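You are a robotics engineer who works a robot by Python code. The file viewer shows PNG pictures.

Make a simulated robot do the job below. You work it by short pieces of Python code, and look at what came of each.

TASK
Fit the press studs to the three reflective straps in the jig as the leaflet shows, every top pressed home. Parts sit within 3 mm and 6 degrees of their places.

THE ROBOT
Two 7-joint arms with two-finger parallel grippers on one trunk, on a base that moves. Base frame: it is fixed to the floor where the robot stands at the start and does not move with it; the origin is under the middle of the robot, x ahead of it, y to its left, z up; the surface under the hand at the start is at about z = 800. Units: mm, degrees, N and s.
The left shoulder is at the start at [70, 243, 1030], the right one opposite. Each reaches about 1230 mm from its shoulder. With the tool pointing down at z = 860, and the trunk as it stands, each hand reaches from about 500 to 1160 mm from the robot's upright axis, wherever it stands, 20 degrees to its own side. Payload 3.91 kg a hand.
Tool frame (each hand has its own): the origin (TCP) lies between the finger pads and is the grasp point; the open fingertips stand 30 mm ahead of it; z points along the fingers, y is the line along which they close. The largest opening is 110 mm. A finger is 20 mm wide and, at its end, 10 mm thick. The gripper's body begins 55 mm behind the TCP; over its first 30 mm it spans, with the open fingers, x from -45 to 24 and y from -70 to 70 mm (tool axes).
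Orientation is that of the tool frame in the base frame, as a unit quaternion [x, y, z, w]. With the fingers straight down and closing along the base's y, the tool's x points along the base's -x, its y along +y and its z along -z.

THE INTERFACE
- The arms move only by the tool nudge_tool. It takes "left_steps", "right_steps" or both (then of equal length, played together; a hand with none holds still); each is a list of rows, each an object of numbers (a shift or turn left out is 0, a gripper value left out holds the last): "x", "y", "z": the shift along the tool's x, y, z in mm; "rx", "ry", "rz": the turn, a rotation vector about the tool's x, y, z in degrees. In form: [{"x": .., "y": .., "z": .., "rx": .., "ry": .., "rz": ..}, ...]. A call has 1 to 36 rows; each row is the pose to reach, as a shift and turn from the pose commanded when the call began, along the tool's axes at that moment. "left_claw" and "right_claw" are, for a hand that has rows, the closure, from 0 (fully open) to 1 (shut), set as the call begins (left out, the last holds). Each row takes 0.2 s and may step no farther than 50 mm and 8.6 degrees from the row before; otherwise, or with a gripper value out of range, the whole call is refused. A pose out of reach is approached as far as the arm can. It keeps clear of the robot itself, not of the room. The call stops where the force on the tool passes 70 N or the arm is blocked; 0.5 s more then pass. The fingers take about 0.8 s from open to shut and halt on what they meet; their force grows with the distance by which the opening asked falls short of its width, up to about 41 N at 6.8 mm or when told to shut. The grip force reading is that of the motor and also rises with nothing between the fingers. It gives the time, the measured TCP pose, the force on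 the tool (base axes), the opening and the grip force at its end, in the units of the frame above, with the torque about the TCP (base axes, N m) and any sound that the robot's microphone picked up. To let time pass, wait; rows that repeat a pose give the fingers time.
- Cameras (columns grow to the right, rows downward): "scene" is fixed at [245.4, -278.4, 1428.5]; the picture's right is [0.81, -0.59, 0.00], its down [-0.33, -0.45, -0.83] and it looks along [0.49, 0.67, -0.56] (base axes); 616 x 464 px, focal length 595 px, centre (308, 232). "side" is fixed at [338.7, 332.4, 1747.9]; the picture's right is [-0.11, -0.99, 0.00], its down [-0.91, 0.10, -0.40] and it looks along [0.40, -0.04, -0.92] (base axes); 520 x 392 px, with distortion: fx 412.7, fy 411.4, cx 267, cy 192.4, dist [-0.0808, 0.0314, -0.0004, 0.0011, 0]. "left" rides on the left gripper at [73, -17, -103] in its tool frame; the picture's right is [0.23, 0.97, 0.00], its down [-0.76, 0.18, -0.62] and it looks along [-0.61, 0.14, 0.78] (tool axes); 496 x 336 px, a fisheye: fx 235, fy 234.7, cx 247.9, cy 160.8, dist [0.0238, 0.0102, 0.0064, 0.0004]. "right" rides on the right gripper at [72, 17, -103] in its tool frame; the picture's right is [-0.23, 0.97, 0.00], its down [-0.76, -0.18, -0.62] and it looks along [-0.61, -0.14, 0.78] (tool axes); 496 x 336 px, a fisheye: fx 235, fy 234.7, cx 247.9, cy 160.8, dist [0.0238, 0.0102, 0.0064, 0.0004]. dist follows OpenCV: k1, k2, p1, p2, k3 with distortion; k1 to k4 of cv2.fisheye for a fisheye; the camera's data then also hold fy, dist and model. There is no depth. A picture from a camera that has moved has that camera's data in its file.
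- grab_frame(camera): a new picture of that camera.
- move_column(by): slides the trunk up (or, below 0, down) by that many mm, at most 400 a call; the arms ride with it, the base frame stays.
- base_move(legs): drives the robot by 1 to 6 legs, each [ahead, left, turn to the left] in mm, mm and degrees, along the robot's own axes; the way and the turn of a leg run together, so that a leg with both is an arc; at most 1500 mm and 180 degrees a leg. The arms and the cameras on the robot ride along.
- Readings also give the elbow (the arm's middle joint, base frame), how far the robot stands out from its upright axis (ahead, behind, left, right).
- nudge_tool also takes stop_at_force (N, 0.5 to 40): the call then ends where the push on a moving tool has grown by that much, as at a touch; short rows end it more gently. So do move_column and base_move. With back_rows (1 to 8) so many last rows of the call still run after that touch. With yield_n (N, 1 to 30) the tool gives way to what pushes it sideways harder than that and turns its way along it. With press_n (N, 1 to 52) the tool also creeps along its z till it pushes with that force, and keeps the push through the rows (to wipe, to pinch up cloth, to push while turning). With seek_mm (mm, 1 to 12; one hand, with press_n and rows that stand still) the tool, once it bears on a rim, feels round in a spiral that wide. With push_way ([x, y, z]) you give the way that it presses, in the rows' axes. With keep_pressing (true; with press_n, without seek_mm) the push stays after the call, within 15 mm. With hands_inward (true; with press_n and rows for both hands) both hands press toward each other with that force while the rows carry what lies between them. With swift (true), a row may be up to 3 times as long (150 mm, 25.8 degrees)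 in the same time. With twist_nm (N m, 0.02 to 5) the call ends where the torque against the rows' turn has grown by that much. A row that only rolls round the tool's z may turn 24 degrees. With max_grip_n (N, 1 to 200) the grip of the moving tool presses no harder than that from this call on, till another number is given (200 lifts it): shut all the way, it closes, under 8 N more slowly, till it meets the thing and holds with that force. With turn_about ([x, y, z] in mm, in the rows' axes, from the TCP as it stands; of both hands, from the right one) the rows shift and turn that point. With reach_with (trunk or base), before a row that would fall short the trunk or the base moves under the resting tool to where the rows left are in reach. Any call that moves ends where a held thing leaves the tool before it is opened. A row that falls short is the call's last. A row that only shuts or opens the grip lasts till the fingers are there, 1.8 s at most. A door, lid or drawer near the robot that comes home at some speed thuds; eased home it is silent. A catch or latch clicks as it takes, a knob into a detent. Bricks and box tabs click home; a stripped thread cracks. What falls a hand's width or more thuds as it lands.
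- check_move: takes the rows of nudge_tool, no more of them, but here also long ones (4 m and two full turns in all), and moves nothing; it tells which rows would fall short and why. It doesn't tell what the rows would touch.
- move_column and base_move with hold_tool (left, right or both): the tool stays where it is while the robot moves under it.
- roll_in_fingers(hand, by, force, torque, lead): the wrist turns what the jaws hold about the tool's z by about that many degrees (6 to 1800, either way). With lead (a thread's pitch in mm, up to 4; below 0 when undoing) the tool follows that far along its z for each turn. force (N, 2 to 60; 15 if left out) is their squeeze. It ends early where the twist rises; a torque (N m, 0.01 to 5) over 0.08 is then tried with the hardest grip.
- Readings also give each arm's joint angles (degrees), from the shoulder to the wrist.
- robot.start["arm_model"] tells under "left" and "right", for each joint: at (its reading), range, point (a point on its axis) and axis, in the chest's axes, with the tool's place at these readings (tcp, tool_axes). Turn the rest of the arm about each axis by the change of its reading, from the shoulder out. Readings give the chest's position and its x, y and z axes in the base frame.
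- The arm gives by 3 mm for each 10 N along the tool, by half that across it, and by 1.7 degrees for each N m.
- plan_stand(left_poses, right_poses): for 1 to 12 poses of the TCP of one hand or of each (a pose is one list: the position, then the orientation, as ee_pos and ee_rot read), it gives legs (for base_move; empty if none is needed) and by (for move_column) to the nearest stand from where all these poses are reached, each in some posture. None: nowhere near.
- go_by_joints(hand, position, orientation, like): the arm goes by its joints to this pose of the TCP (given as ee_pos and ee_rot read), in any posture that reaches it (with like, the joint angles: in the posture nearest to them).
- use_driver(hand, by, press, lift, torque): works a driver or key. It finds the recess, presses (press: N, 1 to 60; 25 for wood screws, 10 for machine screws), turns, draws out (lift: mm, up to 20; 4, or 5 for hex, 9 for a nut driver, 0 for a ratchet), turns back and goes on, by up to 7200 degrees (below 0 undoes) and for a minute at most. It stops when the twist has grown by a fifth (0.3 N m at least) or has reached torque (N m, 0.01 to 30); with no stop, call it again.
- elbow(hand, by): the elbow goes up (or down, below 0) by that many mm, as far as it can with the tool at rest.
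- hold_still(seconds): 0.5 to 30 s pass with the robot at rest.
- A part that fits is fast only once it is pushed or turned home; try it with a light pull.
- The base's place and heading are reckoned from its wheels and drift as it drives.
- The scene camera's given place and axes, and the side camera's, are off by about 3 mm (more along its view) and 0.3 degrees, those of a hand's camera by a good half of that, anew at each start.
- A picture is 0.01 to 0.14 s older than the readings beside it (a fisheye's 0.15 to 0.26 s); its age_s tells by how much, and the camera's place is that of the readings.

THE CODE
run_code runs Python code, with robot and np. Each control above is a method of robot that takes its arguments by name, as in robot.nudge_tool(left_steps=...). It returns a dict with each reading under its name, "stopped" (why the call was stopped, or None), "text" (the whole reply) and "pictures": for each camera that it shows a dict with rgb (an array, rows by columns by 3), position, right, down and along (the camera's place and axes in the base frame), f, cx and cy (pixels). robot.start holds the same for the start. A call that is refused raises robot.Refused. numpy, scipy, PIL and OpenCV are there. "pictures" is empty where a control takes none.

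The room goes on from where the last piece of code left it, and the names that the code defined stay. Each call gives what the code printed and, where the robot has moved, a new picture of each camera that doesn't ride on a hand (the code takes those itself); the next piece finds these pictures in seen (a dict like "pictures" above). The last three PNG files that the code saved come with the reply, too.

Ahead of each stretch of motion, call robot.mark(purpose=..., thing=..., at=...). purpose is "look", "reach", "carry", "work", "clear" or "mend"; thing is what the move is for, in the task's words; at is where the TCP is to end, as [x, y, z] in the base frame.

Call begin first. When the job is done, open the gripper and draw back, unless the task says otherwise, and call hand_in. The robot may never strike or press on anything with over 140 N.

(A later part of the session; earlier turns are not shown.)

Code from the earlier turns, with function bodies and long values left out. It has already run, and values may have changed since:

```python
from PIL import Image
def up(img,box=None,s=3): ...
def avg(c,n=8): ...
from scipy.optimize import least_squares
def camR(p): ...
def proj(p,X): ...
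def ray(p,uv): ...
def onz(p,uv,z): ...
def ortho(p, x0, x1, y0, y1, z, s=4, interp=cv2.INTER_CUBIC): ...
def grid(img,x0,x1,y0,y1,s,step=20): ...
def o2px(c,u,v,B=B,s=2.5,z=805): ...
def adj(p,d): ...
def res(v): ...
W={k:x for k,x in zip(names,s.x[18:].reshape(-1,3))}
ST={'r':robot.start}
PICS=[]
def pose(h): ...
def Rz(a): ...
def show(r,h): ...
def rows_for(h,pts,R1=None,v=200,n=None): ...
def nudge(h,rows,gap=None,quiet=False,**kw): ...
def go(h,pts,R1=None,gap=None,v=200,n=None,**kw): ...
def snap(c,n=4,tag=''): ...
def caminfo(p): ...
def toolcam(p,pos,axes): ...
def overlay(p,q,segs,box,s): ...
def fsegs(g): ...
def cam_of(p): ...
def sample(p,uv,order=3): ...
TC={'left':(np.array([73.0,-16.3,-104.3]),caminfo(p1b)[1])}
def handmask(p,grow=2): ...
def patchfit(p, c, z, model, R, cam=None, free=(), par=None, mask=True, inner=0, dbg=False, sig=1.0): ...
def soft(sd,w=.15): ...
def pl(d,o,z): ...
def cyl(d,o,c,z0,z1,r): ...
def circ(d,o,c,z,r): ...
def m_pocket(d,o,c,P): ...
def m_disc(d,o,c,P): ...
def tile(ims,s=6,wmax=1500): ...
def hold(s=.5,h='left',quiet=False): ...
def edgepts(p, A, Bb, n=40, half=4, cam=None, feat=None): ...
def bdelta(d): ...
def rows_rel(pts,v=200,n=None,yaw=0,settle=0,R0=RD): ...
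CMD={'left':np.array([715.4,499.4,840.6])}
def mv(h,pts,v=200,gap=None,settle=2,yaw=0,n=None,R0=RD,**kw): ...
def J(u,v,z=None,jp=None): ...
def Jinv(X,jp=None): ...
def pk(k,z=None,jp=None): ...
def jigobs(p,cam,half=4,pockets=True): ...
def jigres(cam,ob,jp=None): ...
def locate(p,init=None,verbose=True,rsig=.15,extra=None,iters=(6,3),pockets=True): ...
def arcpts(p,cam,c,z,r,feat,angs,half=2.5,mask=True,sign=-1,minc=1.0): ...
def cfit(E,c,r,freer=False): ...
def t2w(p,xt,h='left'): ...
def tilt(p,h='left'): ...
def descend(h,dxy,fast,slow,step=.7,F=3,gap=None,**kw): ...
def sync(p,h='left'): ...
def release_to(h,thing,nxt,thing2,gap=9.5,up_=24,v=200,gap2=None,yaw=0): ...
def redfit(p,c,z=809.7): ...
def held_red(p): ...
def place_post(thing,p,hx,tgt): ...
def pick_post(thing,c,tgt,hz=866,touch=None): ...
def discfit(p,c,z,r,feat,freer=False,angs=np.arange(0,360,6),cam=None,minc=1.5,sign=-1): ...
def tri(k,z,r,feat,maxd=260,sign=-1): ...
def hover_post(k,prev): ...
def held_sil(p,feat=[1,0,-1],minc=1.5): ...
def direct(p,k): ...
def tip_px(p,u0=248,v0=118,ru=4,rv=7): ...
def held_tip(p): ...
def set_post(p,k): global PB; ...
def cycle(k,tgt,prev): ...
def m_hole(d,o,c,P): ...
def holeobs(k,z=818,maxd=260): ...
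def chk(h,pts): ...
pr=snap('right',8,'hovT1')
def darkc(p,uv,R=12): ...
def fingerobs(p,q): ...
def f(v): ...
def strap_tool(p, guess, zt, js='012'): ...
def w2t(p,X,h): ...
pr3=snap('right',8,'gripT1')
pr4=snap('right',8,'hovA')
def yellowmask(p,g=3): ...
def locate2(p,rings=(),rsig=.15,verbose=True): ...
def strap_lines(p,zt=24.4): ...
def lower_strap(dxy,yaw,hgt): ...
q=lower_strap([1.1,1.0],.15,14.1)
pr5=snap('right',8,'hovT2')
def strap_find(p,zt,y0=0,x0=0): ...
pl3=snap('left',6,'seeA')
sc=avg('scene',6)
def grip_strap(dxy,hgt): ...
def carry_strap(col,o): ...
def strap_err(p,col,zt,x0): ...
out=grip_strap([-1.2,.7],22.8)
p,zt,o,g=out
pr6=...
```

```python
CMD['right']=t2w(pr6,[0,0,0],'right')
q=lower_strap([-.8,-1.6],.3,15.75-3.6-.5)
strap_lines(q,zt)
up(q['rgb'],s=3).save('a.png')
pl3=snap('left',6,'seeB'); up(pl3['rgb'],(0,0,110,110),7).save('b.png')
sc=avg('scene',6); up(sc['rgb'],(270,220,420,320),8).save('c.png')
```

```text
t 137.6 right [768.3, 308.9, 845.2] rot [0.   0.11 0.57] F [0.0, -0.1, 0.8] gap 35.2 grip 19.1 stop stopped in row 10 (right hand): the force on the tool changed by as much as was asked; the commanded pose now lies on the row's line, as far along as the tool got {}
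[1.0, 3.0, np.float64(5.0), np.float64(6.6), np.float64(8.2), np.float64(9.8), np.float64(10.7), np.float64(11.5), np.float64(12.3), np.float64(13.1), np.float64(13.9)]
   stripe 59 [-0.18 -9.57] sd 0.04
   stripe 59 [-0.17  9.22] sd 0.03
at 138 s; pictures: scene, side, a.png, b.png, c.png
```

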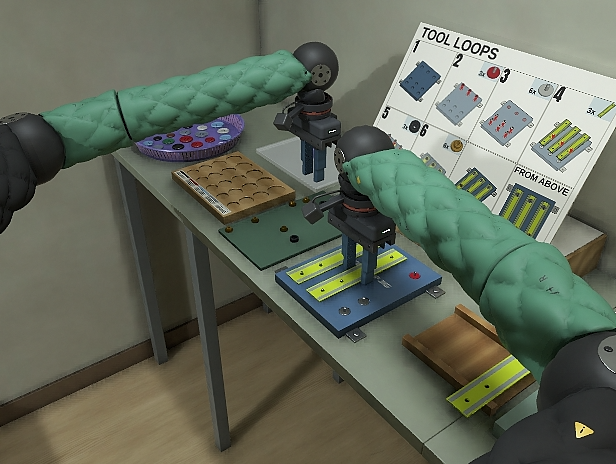

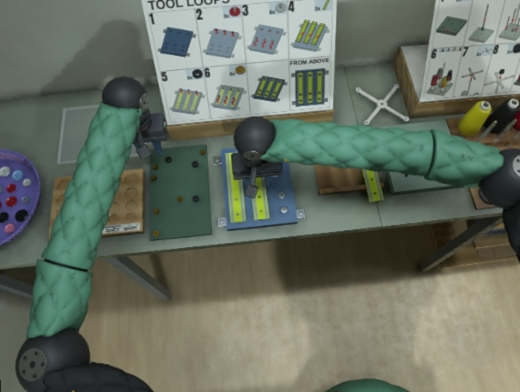

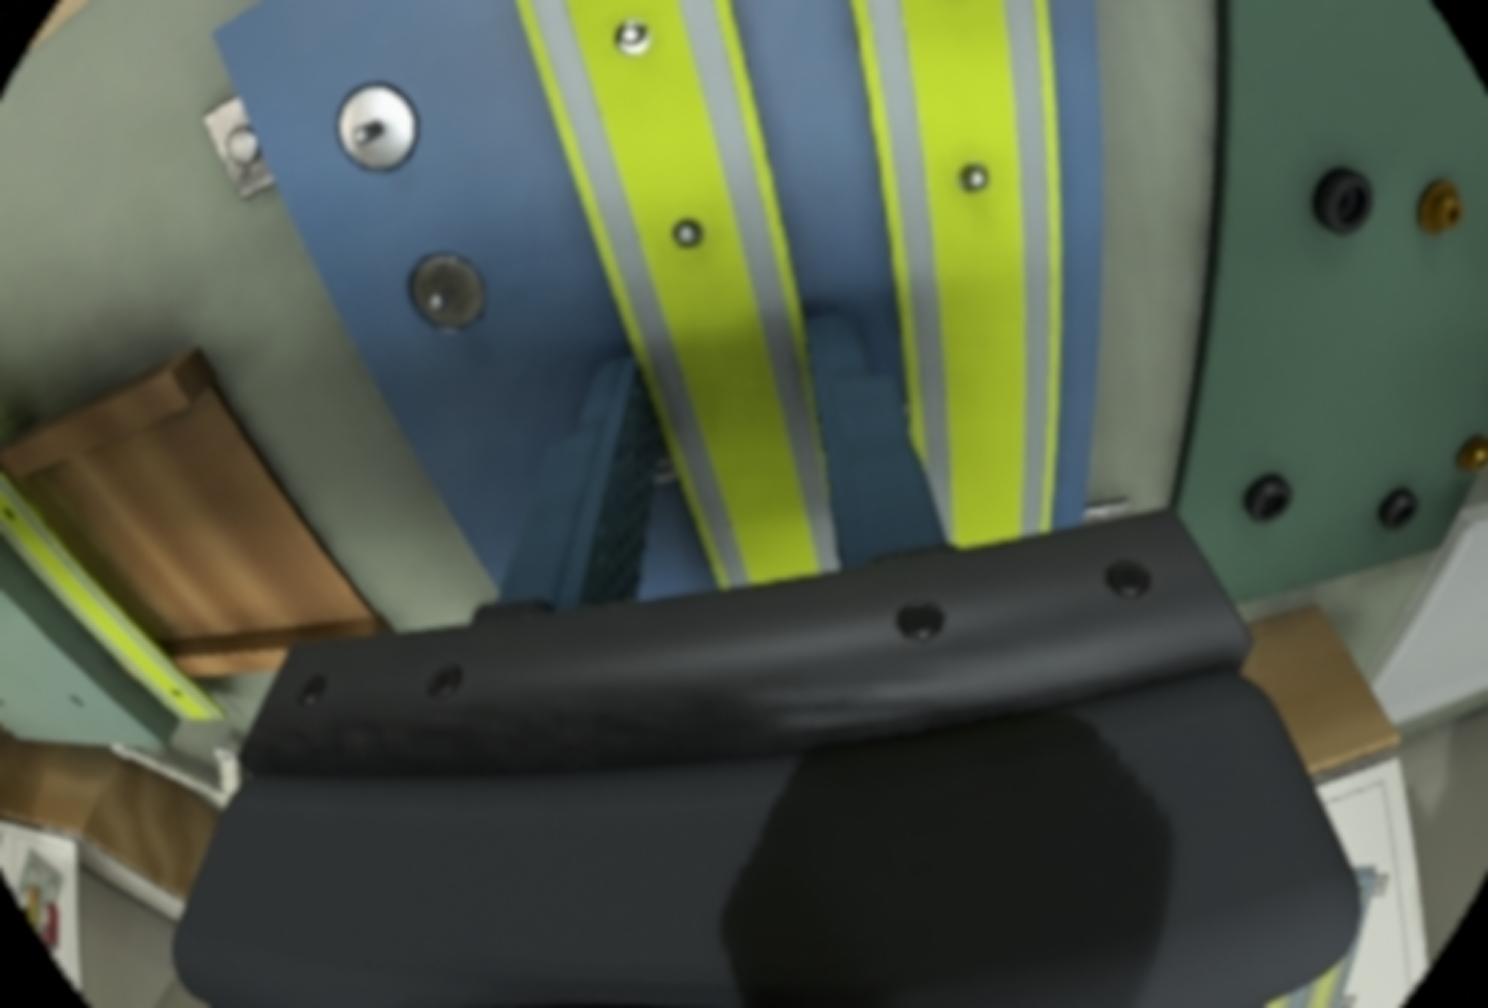

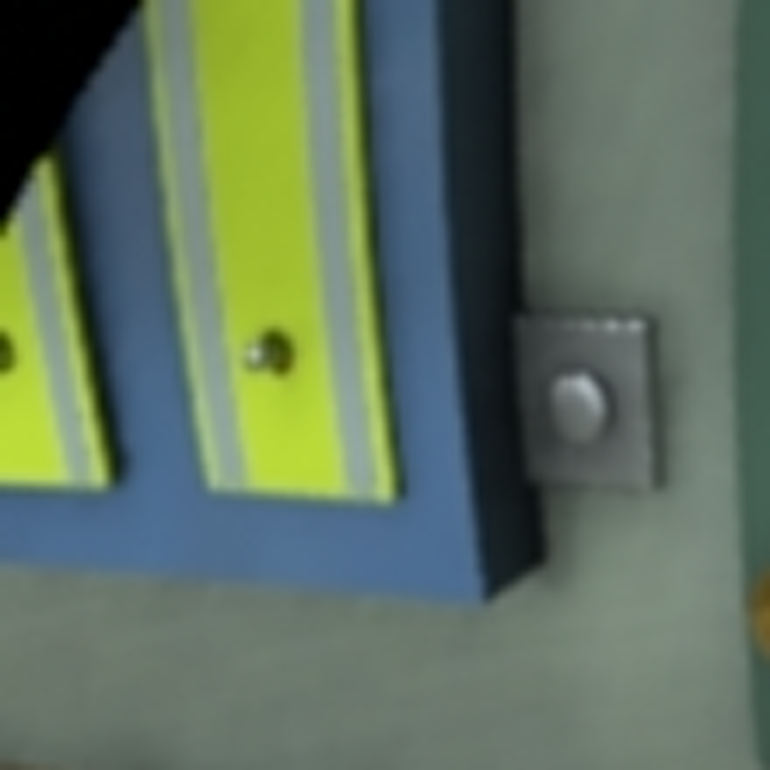

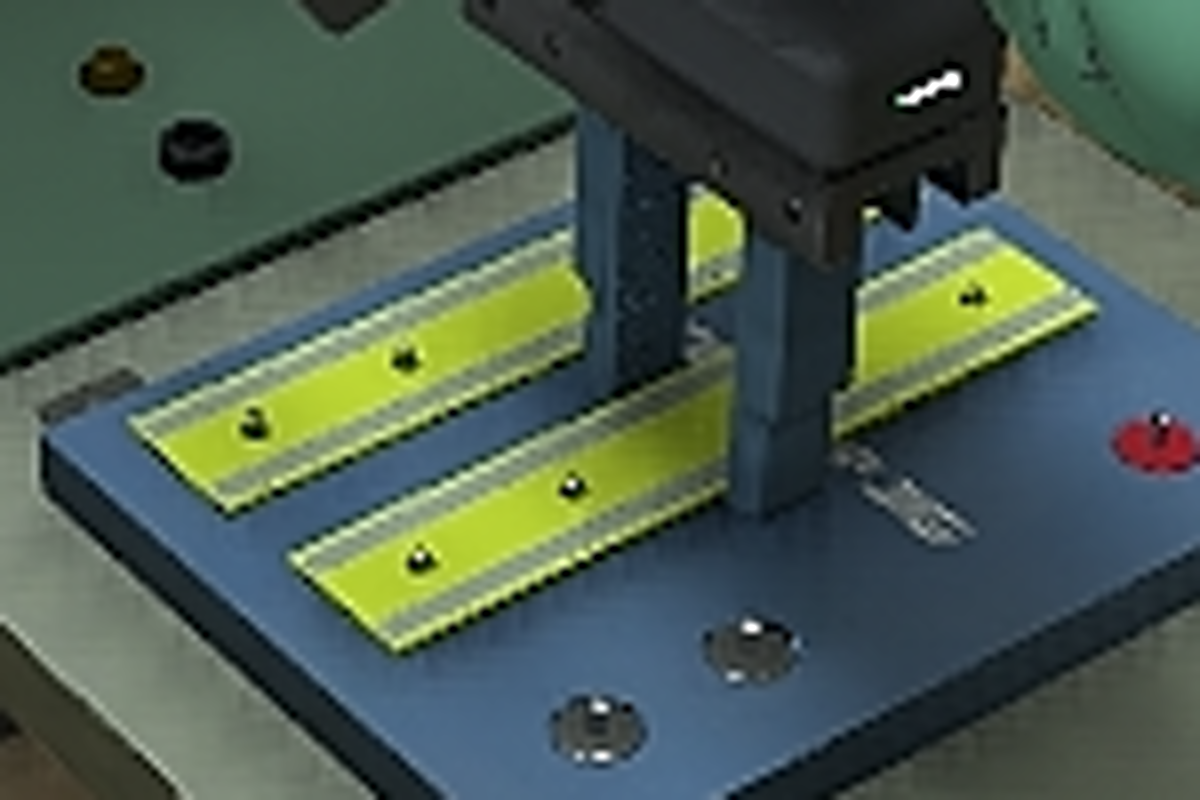

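```python
locate(pr5,verbose=True); locate(pr3)
for a,b,c_ in[((150,236),(234,148),(52,248)),((195,214),(287,128),(125,255))]:
    def f(X): return np.r_[proj(pr['fit'],X)[0]-(np.array(a)/3-.33),proj(pr5['fit'],X)[0]-(np.array(b)/3-.33)]
    s=least_squares(f,[720,-15,815]); print(np.round(s.x,1),np.round(s.fun,1))
B6=(690,900,-60,110)
Image.fromarray(np.hstack([grid(ortho(dict(pr5['fit'],rgb=pr5['rgb']),*B6,z,4),*B6,4,10) for z in(817,803)])).save('a.png')
```

```text
hovT2 corr [-1.47  4.06  0.67  0.03 -0.08  0.16] rms 0.24 [('bk', 43), ('rt', 46)]
gripT1 corr [-0.34  3.8   0.97  0.03 -0.07  0.18] rms 0.25 [('bk', 33), ('rt', 37)]
[710.5 -24.1 822.4] [ 1.9  1.4 -1.5 -1.3]
[711.5 -16.6 809.5] [ 1.7  1.4 -1.4 -1.3]
at 138 s; pictures: a.png
```

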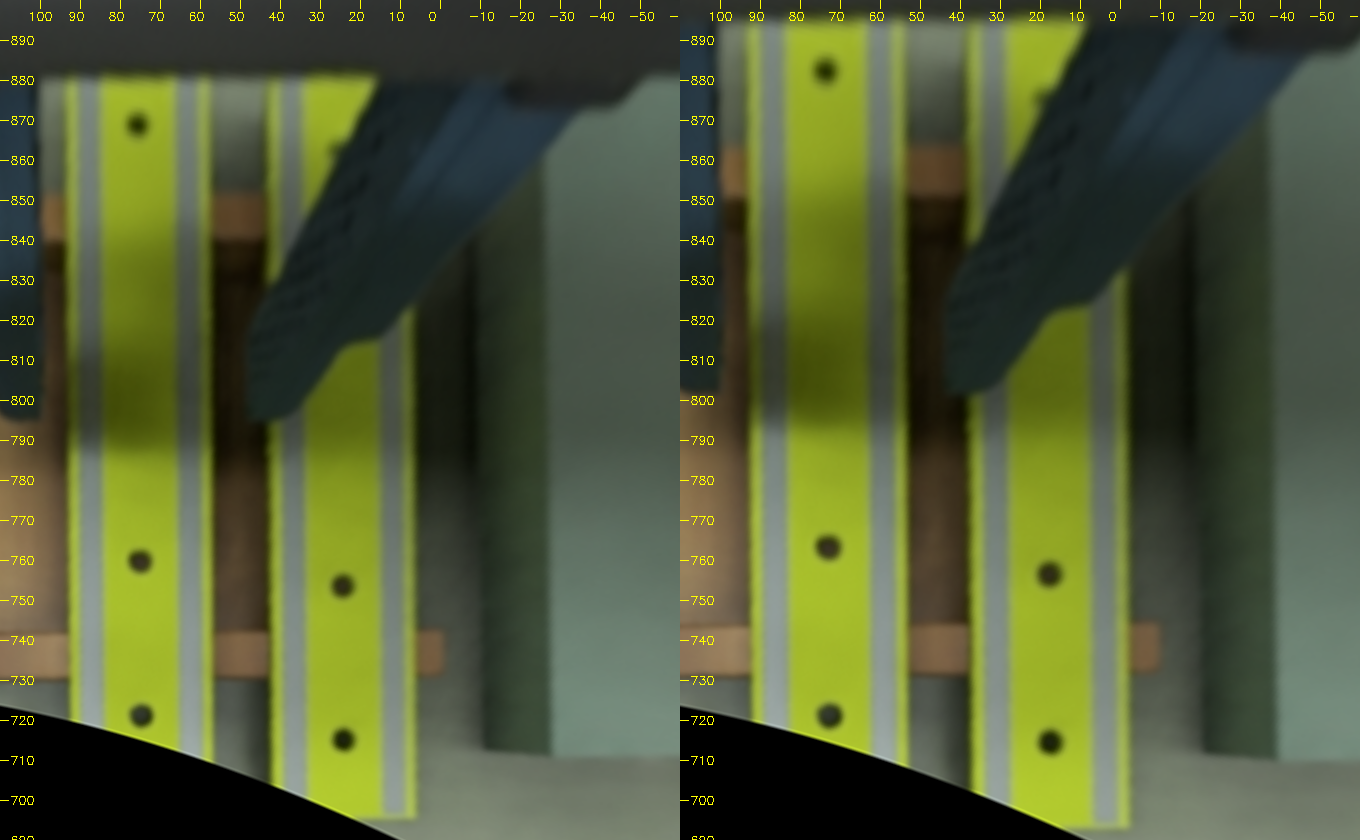

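```python
r=release_to('right','reflective strap',[786.5,21.5,866],'reflective strap',gap=44,up_=30,yaw=0)
pr7=snap('right',8,'hovT3')
zt,o=strap_find(pr7,48.5,0)
up(pr7['rgb'],s=3).save('a.png')
sc=avg('scene',6); up(sc['rgb'],(270,220,420,320),8).save('c.png')
```

```text
t 141.2 right [788.4, 21.9, 867.4] rot [-0.11  0.23  0.57] F [0.8, 0.5, 0.3] gap 44.1 grip 0.0 stop None {}
   strap top z 49.46 {'0': array([76.88,  1.34]), '1': array([37.88,  1.38])}
at 141 s; pictures: scene, side, a.png, c.png
```

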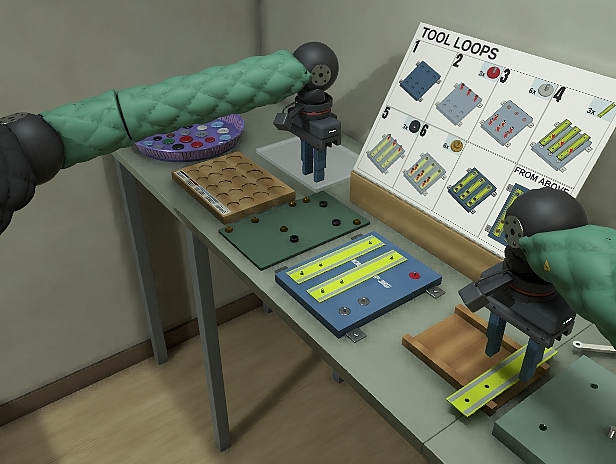

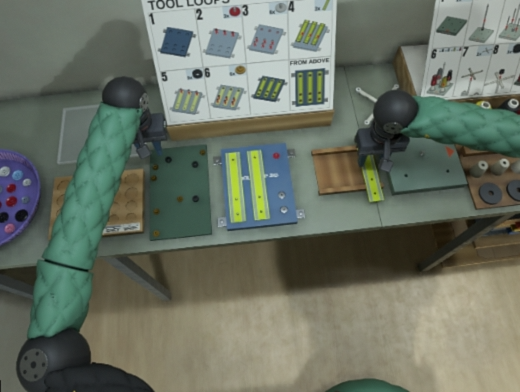

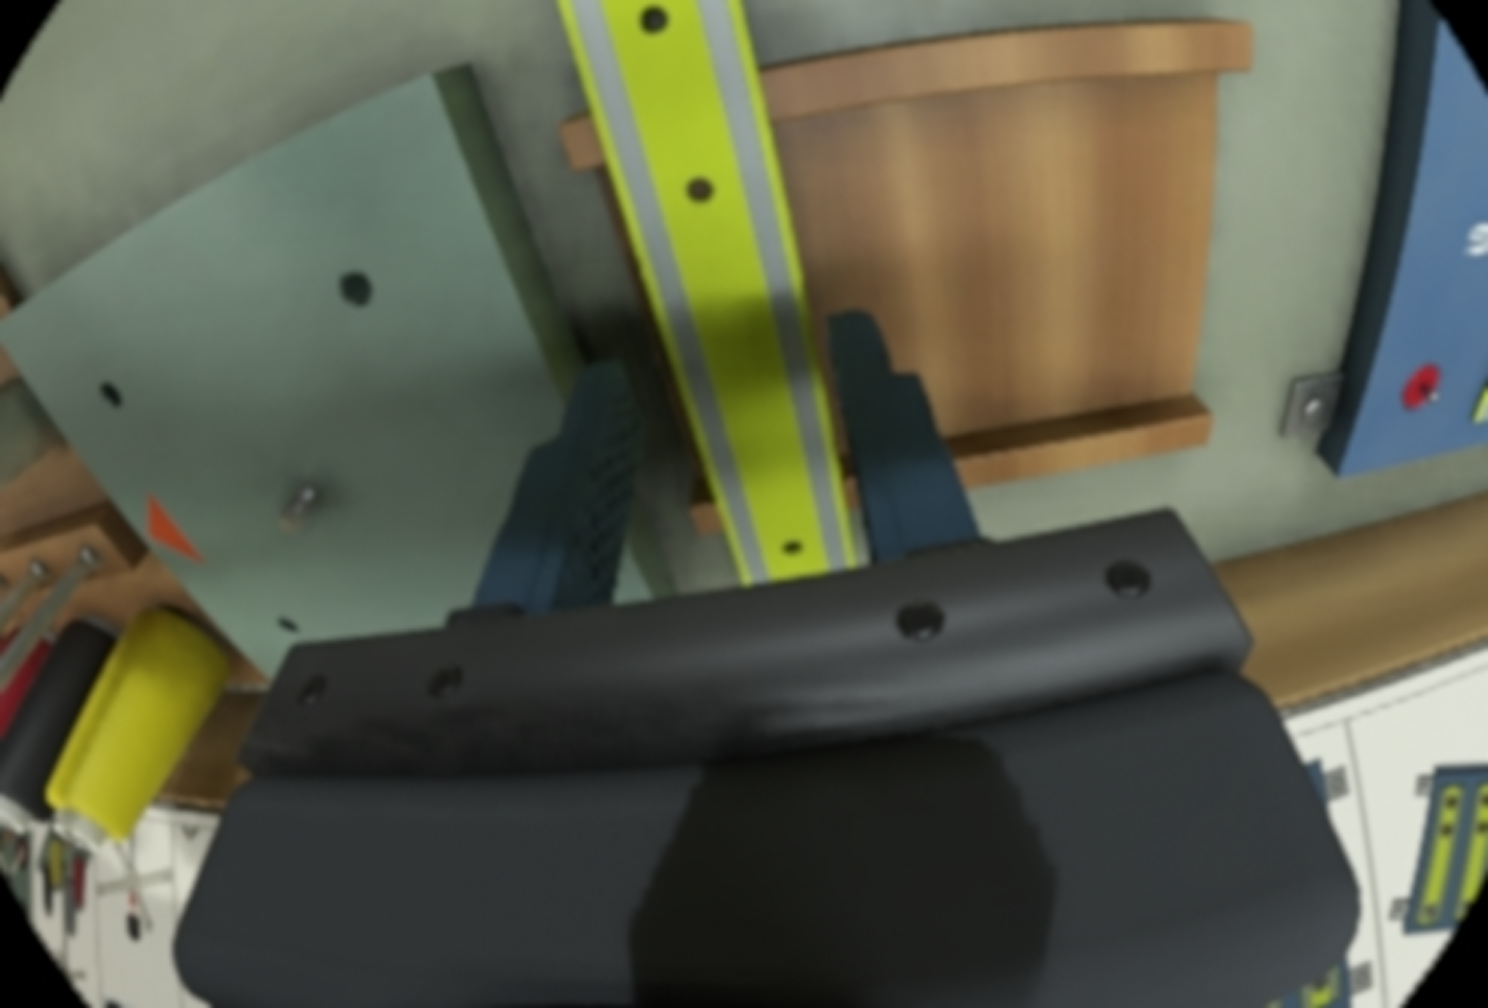

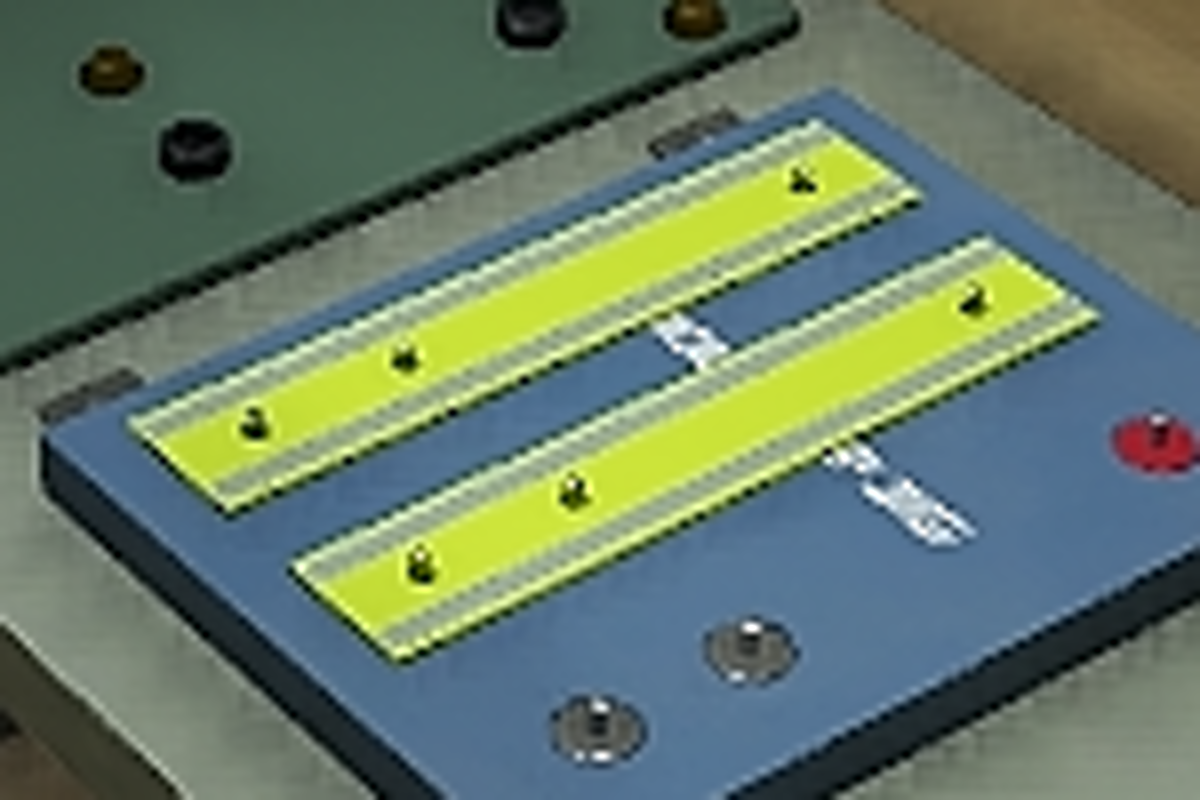

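```python
out=grip_strap([-2.0,1.5],23.9)
p,zt,o,g=out
if 34<g<37 and 23<zt<27.3:
    CMD['right'][1]+=1.5
    pr8=carry_strap('C',o); zt2,o2=strap_find(pr8,zt)
    locate2(pr8); E=strap_err(pr8,'C',zt,o['0'][0][0]); print(tilt(pr8,'right'))
    up(pr8['rgb'],s=3).save('a.png')
    up(pr8['rgb'],(185,0,255,100),10).save('b.png')
    B7=(660,860,190,400)
    Image.fromarray(np.hstack([grid(ortho(dict(a['fit'],rgb=a['rgb']),*B7,815,3.6),*B7,3.6,10) for a in(pr4,pr8)])).save('c.png')
```

```text
t 142.9 right [787.0, 24.3, 843.5] rot [-0.11  0.23  0.57] F [-0.1, 0.5, 0.0] gap 44.1 grip 0.0 stop None {}
t 144.1 right [786.0, 23.9, 845.5] rot [0.11 0.   0.57] F [0.1, -0.4, -0.5] gap 34.9 grip 19.1 stop None {}
   strap top z 25.42 {'0': array([74.48, -0.17]), '1': array([35.48, -0.13])}
t 147.4 right [769.1, 250.1, 858.0] rot [0.11 0.   0.57] F [0.9, -0.1, -0.2] gap 34.9 grip 18.8 stop None {}
   strap top z 25.05 {'0': array([74.62, -0.46]), '1': array([35.62, -0.14])}
hovC corr [-0.01  2.38  4.78  0.02 -0.07  0.17] rms 0.36 [('lf', 44), ('rt', 22)]
   stripe 59 [ 0.03 -9.6 ] sd 0.04
   stripe 59 [-0.    9.21] sd 0.03
   0 [ -4.36   1.38 -16.74]
   1 [ -4.36   1.3  -16.74]
   2 [ -4.36   1.07 -16.72]
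[0.   0.01 0.38]
at 147 s; pictures: scene, side, a.png, b.png, c.png
```

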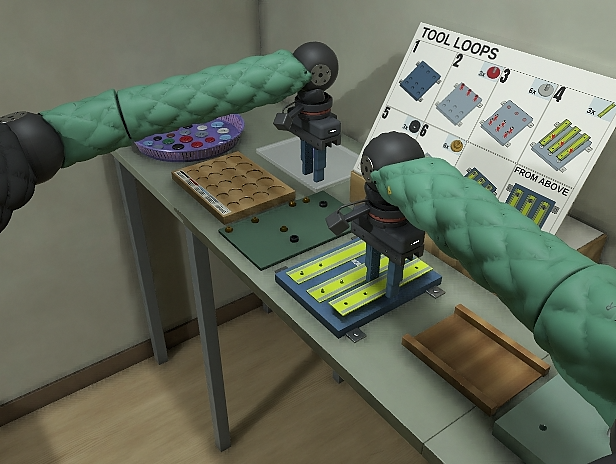

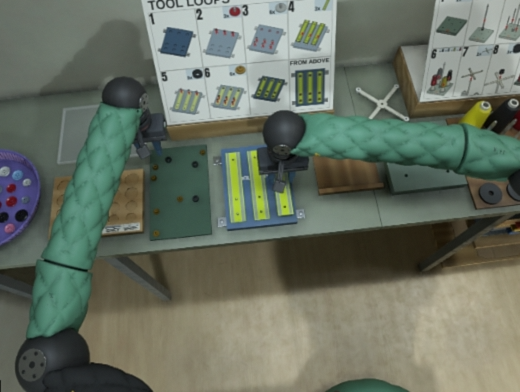

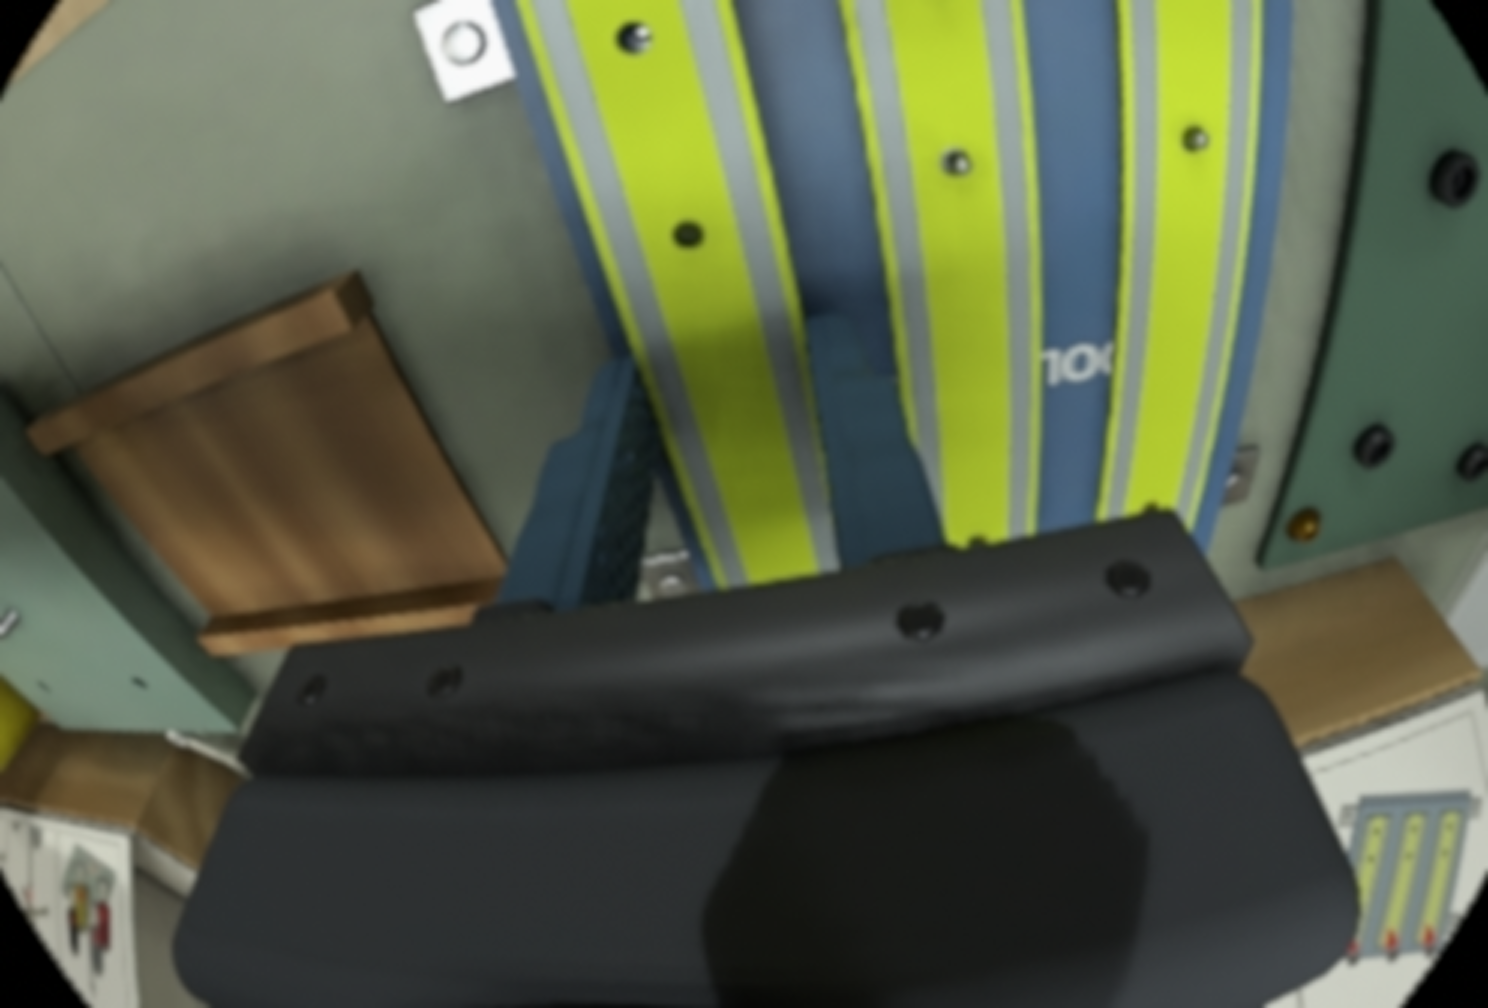

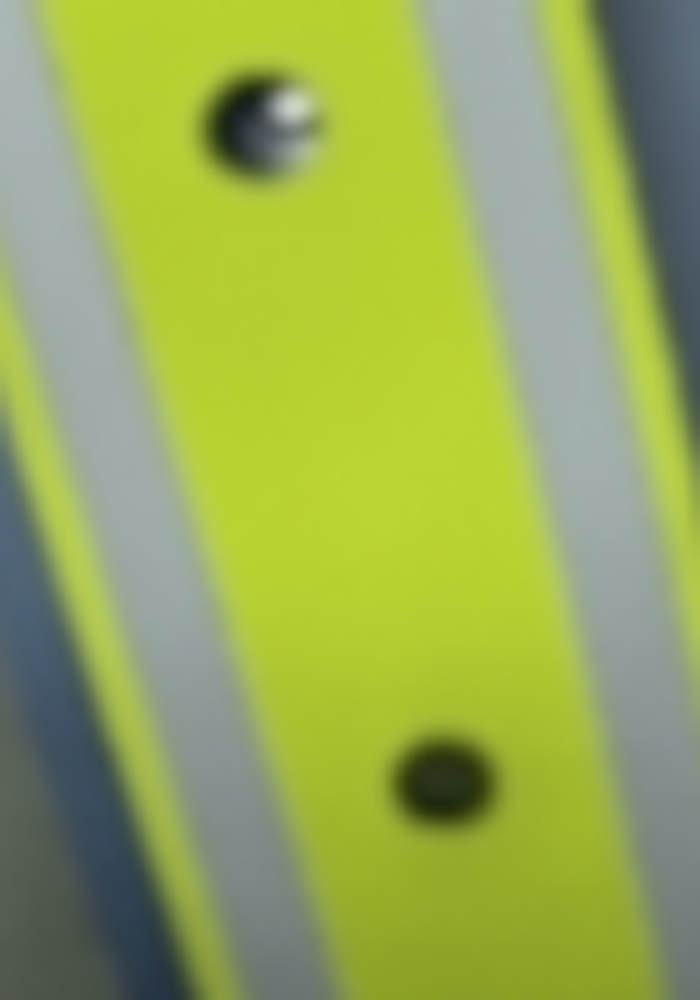

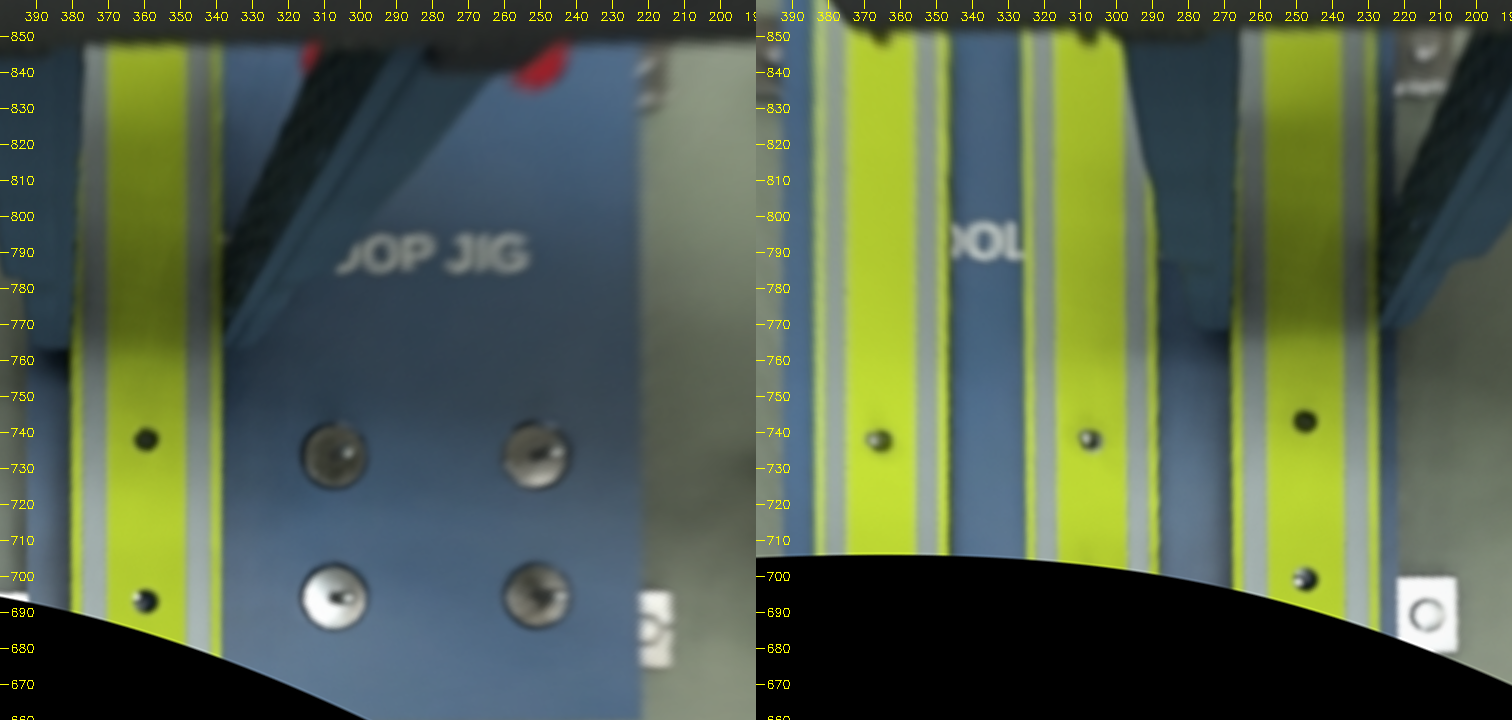

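```python
CMD['right']=t2w(pr8,[0,0,0],'right')-[3.8,0,0]
q=lower_strap([-.65,1.15],-.1,16.7-4.6)
up(q['rgb'],s=2).save('a.png')
sc=avg('scene',6); up(sc['rgb'],(290,220,450,330),8).save('c.png')
```

```text
t 149.9 right [770.4, 252.5, 846.7] rot [0.11 0.   0.57] F [-0.7, -0.1, 0.2] gap 34.9 grip 19.7 stop stopped in row 10 (right hand): the force on the tool changed by as much as was asked; the commanded pose now lies on the row's line, as far along as the tool got {}
[1.0, 3.0, np.float64(5.0), np.float64(6.6), np.float64(8.2), np.float64(9.8), np.float64(10.7), np.float64(11.5), np.float64(12.3), np.float64(13.1), np.float64(13.9), np.float64(14.7)]
at 150 s; pictures: scene, side, a.png, c.png
```

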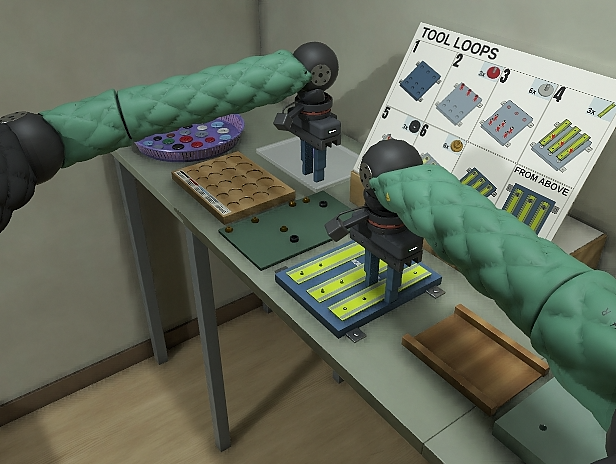

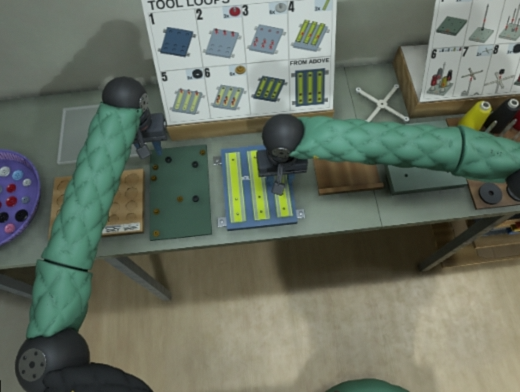

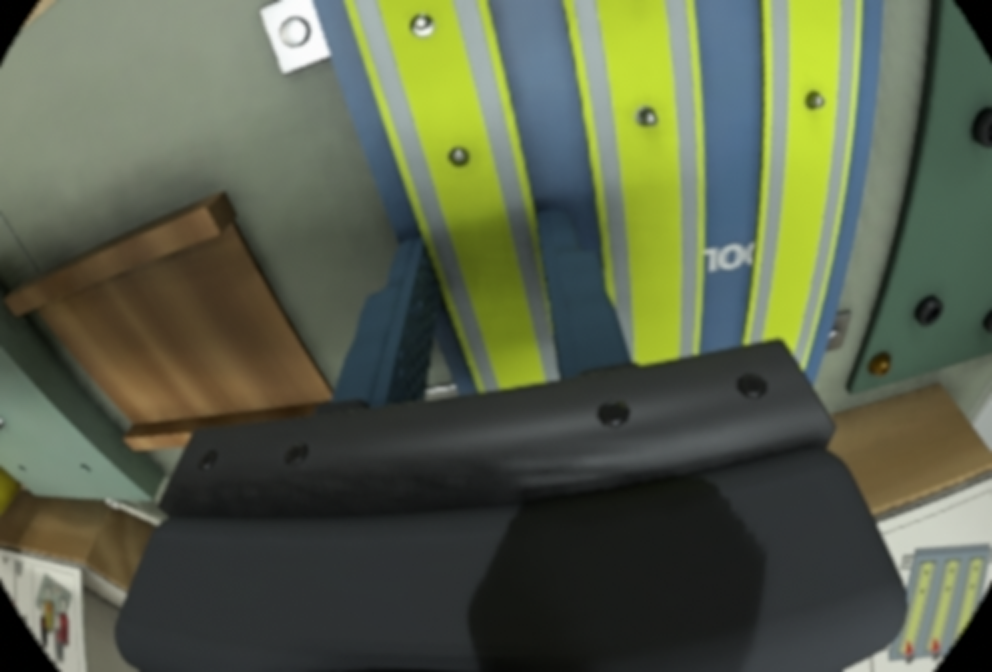

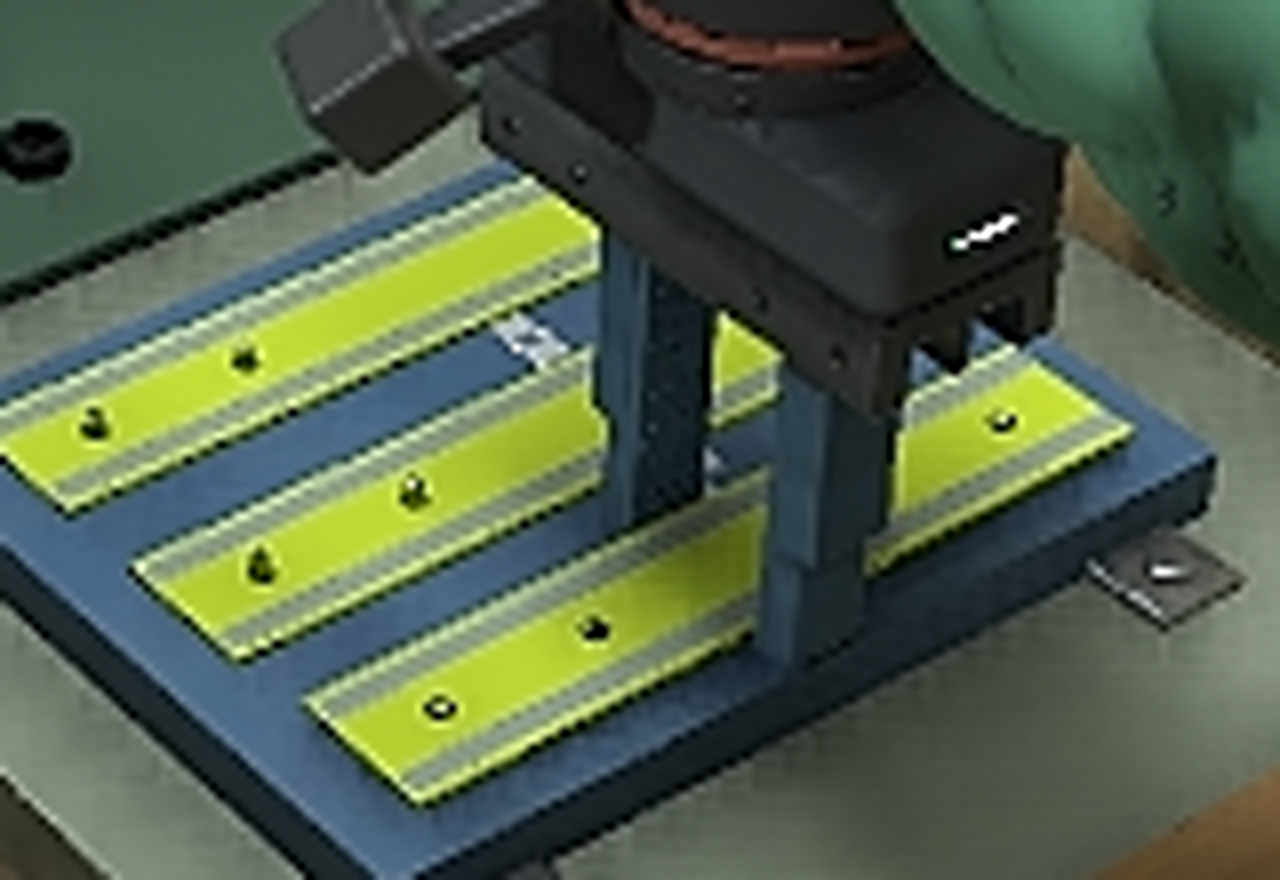

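```python
good=[q for q in PICS if 'fit' in q and q['tag']!='grip' and q['cam']=='left']
def m_top(d,o,c,P):
    z0=P['z0']; m=cyl(d,o,c,z0,z0+P['h'],P['r']); top=circ(d,o,c,z0+P['h'],P['r']); rec=circ(d,o,c,z0+P['h'],P['ri'])
    xy=(pl(d,o,z0)-c)/P['r']; rr=np.linalg.norm(xy,axis=-1)
    return [m,top,rec,(1-m)*np.exp(-np.maximum(rr-1,0)*3),rec*xy[...,0],rec*xy[...,1]]
def m_stud(d,o,c,P):
    z0=P['z0']; fl=cyl(d,o,c,z0,z0+P['t'],P['r']); kn=cyl(d,o,c,z0+P['t'],z0+P['h'],P['rk']); top=circ(d,o,c,z0+P['h'],P['rk']); ho=circ(d,o,c,z0+P['h'],P['rh'])
    xy=(pl(d,o,z0)-c)/P['r']; rr=np.linalg.norm(xy,axis=-1); m=np.maximum(fl,kn); r2=np.linalg.norm(pl(d,o,z0+P['t'])-c,axis=-1)/P['r']
    return [m,kn,top,ho,(1-m)*np.exp(-np.maximum(rr-1,0)*3),fl*(1-kn)*r2]
ims=[]
for k in['K1','K2','K3','G3','G5','G6']:
    n=0
    for q in sorted(good,key=lambda a:np.linalg.norm(a['fit']['position']-W[k])):
        uv=proj(q['fit'],W[k])[0]
        if not(22<uv[0]<474 and 22<uv[1]<250) or q['_m'][int(uv[1])-14:int(uv[1])+14,int(uv[0])-14:int(uv[0])+14].any(): continue
        if k[0]=='K': o=patchfit(q,W[k][:2]+[0,1],811,m_top,14,par=dict(z0=808.3,h=6,r=8.5,ri=5.5),free=('h','r','ri'),sig=.85,dbg=True)
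        else: o=patchfit(q,W[k][:2]+[0,1],811,m_stud,14,par=dict(z0=808.3,t=1.5,h=7,r=8,rk=4.5,rh=2.2),free=('h','r','rk','rh'),sig=.85,dbg=True)
        print(k,q['tag'],np.round(o['c'],2),{a:round(float(b),2) for a,b in o['par'].items()},round(o['rms'],1)); ims.append(o['img']); n+=1
        if n>=3: break
tile(ims,4).save('a.png')
robot.mark(purpose='clear',thing='reflective strap',at=[735,30,890])
nudge('right',[dict(x=0)],gap=44,quiet=True)
c=CMD['right'].copy(); cl=CMD['left'].copy(); tk=np.array([865.5+2,530.5,858])
robot.mark(purpose='reach',thing='black socket top',at=[float(a) for a in tk])
Rr=rows_rel([[0,0,45],np.array([735,30,890])-c],n=10,settle=2)
L=rows_rel([np.array([tk[0],tk[1],875])-cl,tk-cl],n=10,settle=2)
r=robot.nudge_tool(left_steps=L,right_steps=Rr); ST['r']=r; show(r,'left'); show(r,'right')
CMD['left']=tk.copy(); CMD['right']=np.array([735,30,890.])
p=snap('left',8,'hovK3'); locate2(p); sync(p); up(p['rgb'],s=3).save('b.png')
pw=snap('right',8,'watch'); up(pw['rgb'],s=3).save('c.png')
```

```text
K1 hovS4 [748.17 464.06] {'z0': 808.3, 'h': 3.85, 'r': 7.44, 'ri': 6.06} 4.5
K1 hovR2 [748.7 464.7] {'z0': 808.3, 'h': 3.38, 'r': 8.31, 'ri': 5.31} 3.1
K1 hovS3 [748.   464.31] {'z0': 808.3, 'h': 6.15, 'r': 7.91, 'ri': 5.2} 3.7
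K2 hovS6 [844.76 461.8 ] {'z0': 808.3, 'h': 5.2, 'r': 8.14, 'ri': 5.3} 3.7
K2 hovS5 [844.61 461.85] {'z0': 808.3, 'h': 5.66, 'r': 7.97, 'ri': 5.24} 3.6
K2 seatA2 [844.01 461.54] {'z0': 808.3, 'h': 5.58, 'r': 8.12, 'ri': 4.98} 3.5
K3 hovS6 [865.27 530.47] {'z0': 808.3, 'h': 5.14, 'r': 7.93, 'ri': 5.07} 5.7
K3 seatA2 [864.86 529.47] {'z0': 808.3, 'h': 5.87, 'r': 8.23, 'ri': 5.21} 4.7
K3 hovA2 [864.9  529.81] {'z0': 808.3, 'h': 5.57, 'r': 8.19, 'ri': 5.48} 3.8
G3 hovS4 [751.96 503.33] {'z0': 808.3, 't': 1.5, 'h': 11.94, 'r': 7.75, 'rk': 4.71, 'rh': 2.42} 4.1
G3 hovS3 [752.33 502.98] {'z0': 808.3, 't': 1.5, 'h': 5.3, 'r': 7.52, 'rk': 4.38, 'rh': 2.05} 4.9
G3 hovR2 [752.06 503.24] {'z0': 808.3, 't': 1.5, 'h': 7.21, 'r': 7.69, 'rk': 4.6, 'rh': 2.12} 3.2
G5 hovS6 [847.45 563.99] {'z0': 808.3, 't': 1.5, 'h': 6.65, 'r': 7.58, 'rk': 4.47, 'rh': 2.09} 3.1
G5 hovR3 [847.27 564.63] {'z0': 808.3, 't': 1.5, 'h': 6.7, 'r': 7.89, 'rk': 4.76, 'rh': 2.01} 3.8
G5 park [847.23 564.63] {'z0': 808.3, 't': 1.5, 'h': 7.11, 'r': 7.96, 'rk': 4.33, 'rh': 1.93} 3.5
G6 hovS6 [878.46 440.9 ] {'z0': 808.3, 't': 1.5, 'h': 5.35, 'r': 7.68, 'rk': 4.52, 'rh': 2.13} 8.2
G6 hovR3 [877.76 441.25] {'z0': 808.3, 't': 1.5, 'h': 6.6, 'r': 7.68, 'rk': 4.62, 'rh': 1.99} 7.7
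G6 seatA2 [877.36 440.78] {'z0': 808.3, 't': 1.5, 'h': 6.72, 'r': 7.6, 'rk': 4.93, 'rh': 2.0} 3.8
t 153.1 left [866.0, 531.2, 858.8] rot [ 0.23  0.   -0.11] F [0.9, 0.5, 0.4] gap 26.6 grip 0.0 stop None {}
t 153.1 right [737.2, 30.1, 891.6] rot [0.11 0.11 0.57] F [0.3, 1.1, 0.5] gap 44.0 grip 0.1 stop None {}
hovK3 corr [-0.16  0.23 -0.26  0.    0.03  0.03] rms 0.11 [('bk', 31), ('lf', 23)]
   true-cmd [-0.77 -0.08  1.04] tilt [ 0.15 -0.05 -0.03]
at 153 s; pictures: scene, side, a.png, b.png, c.png
```

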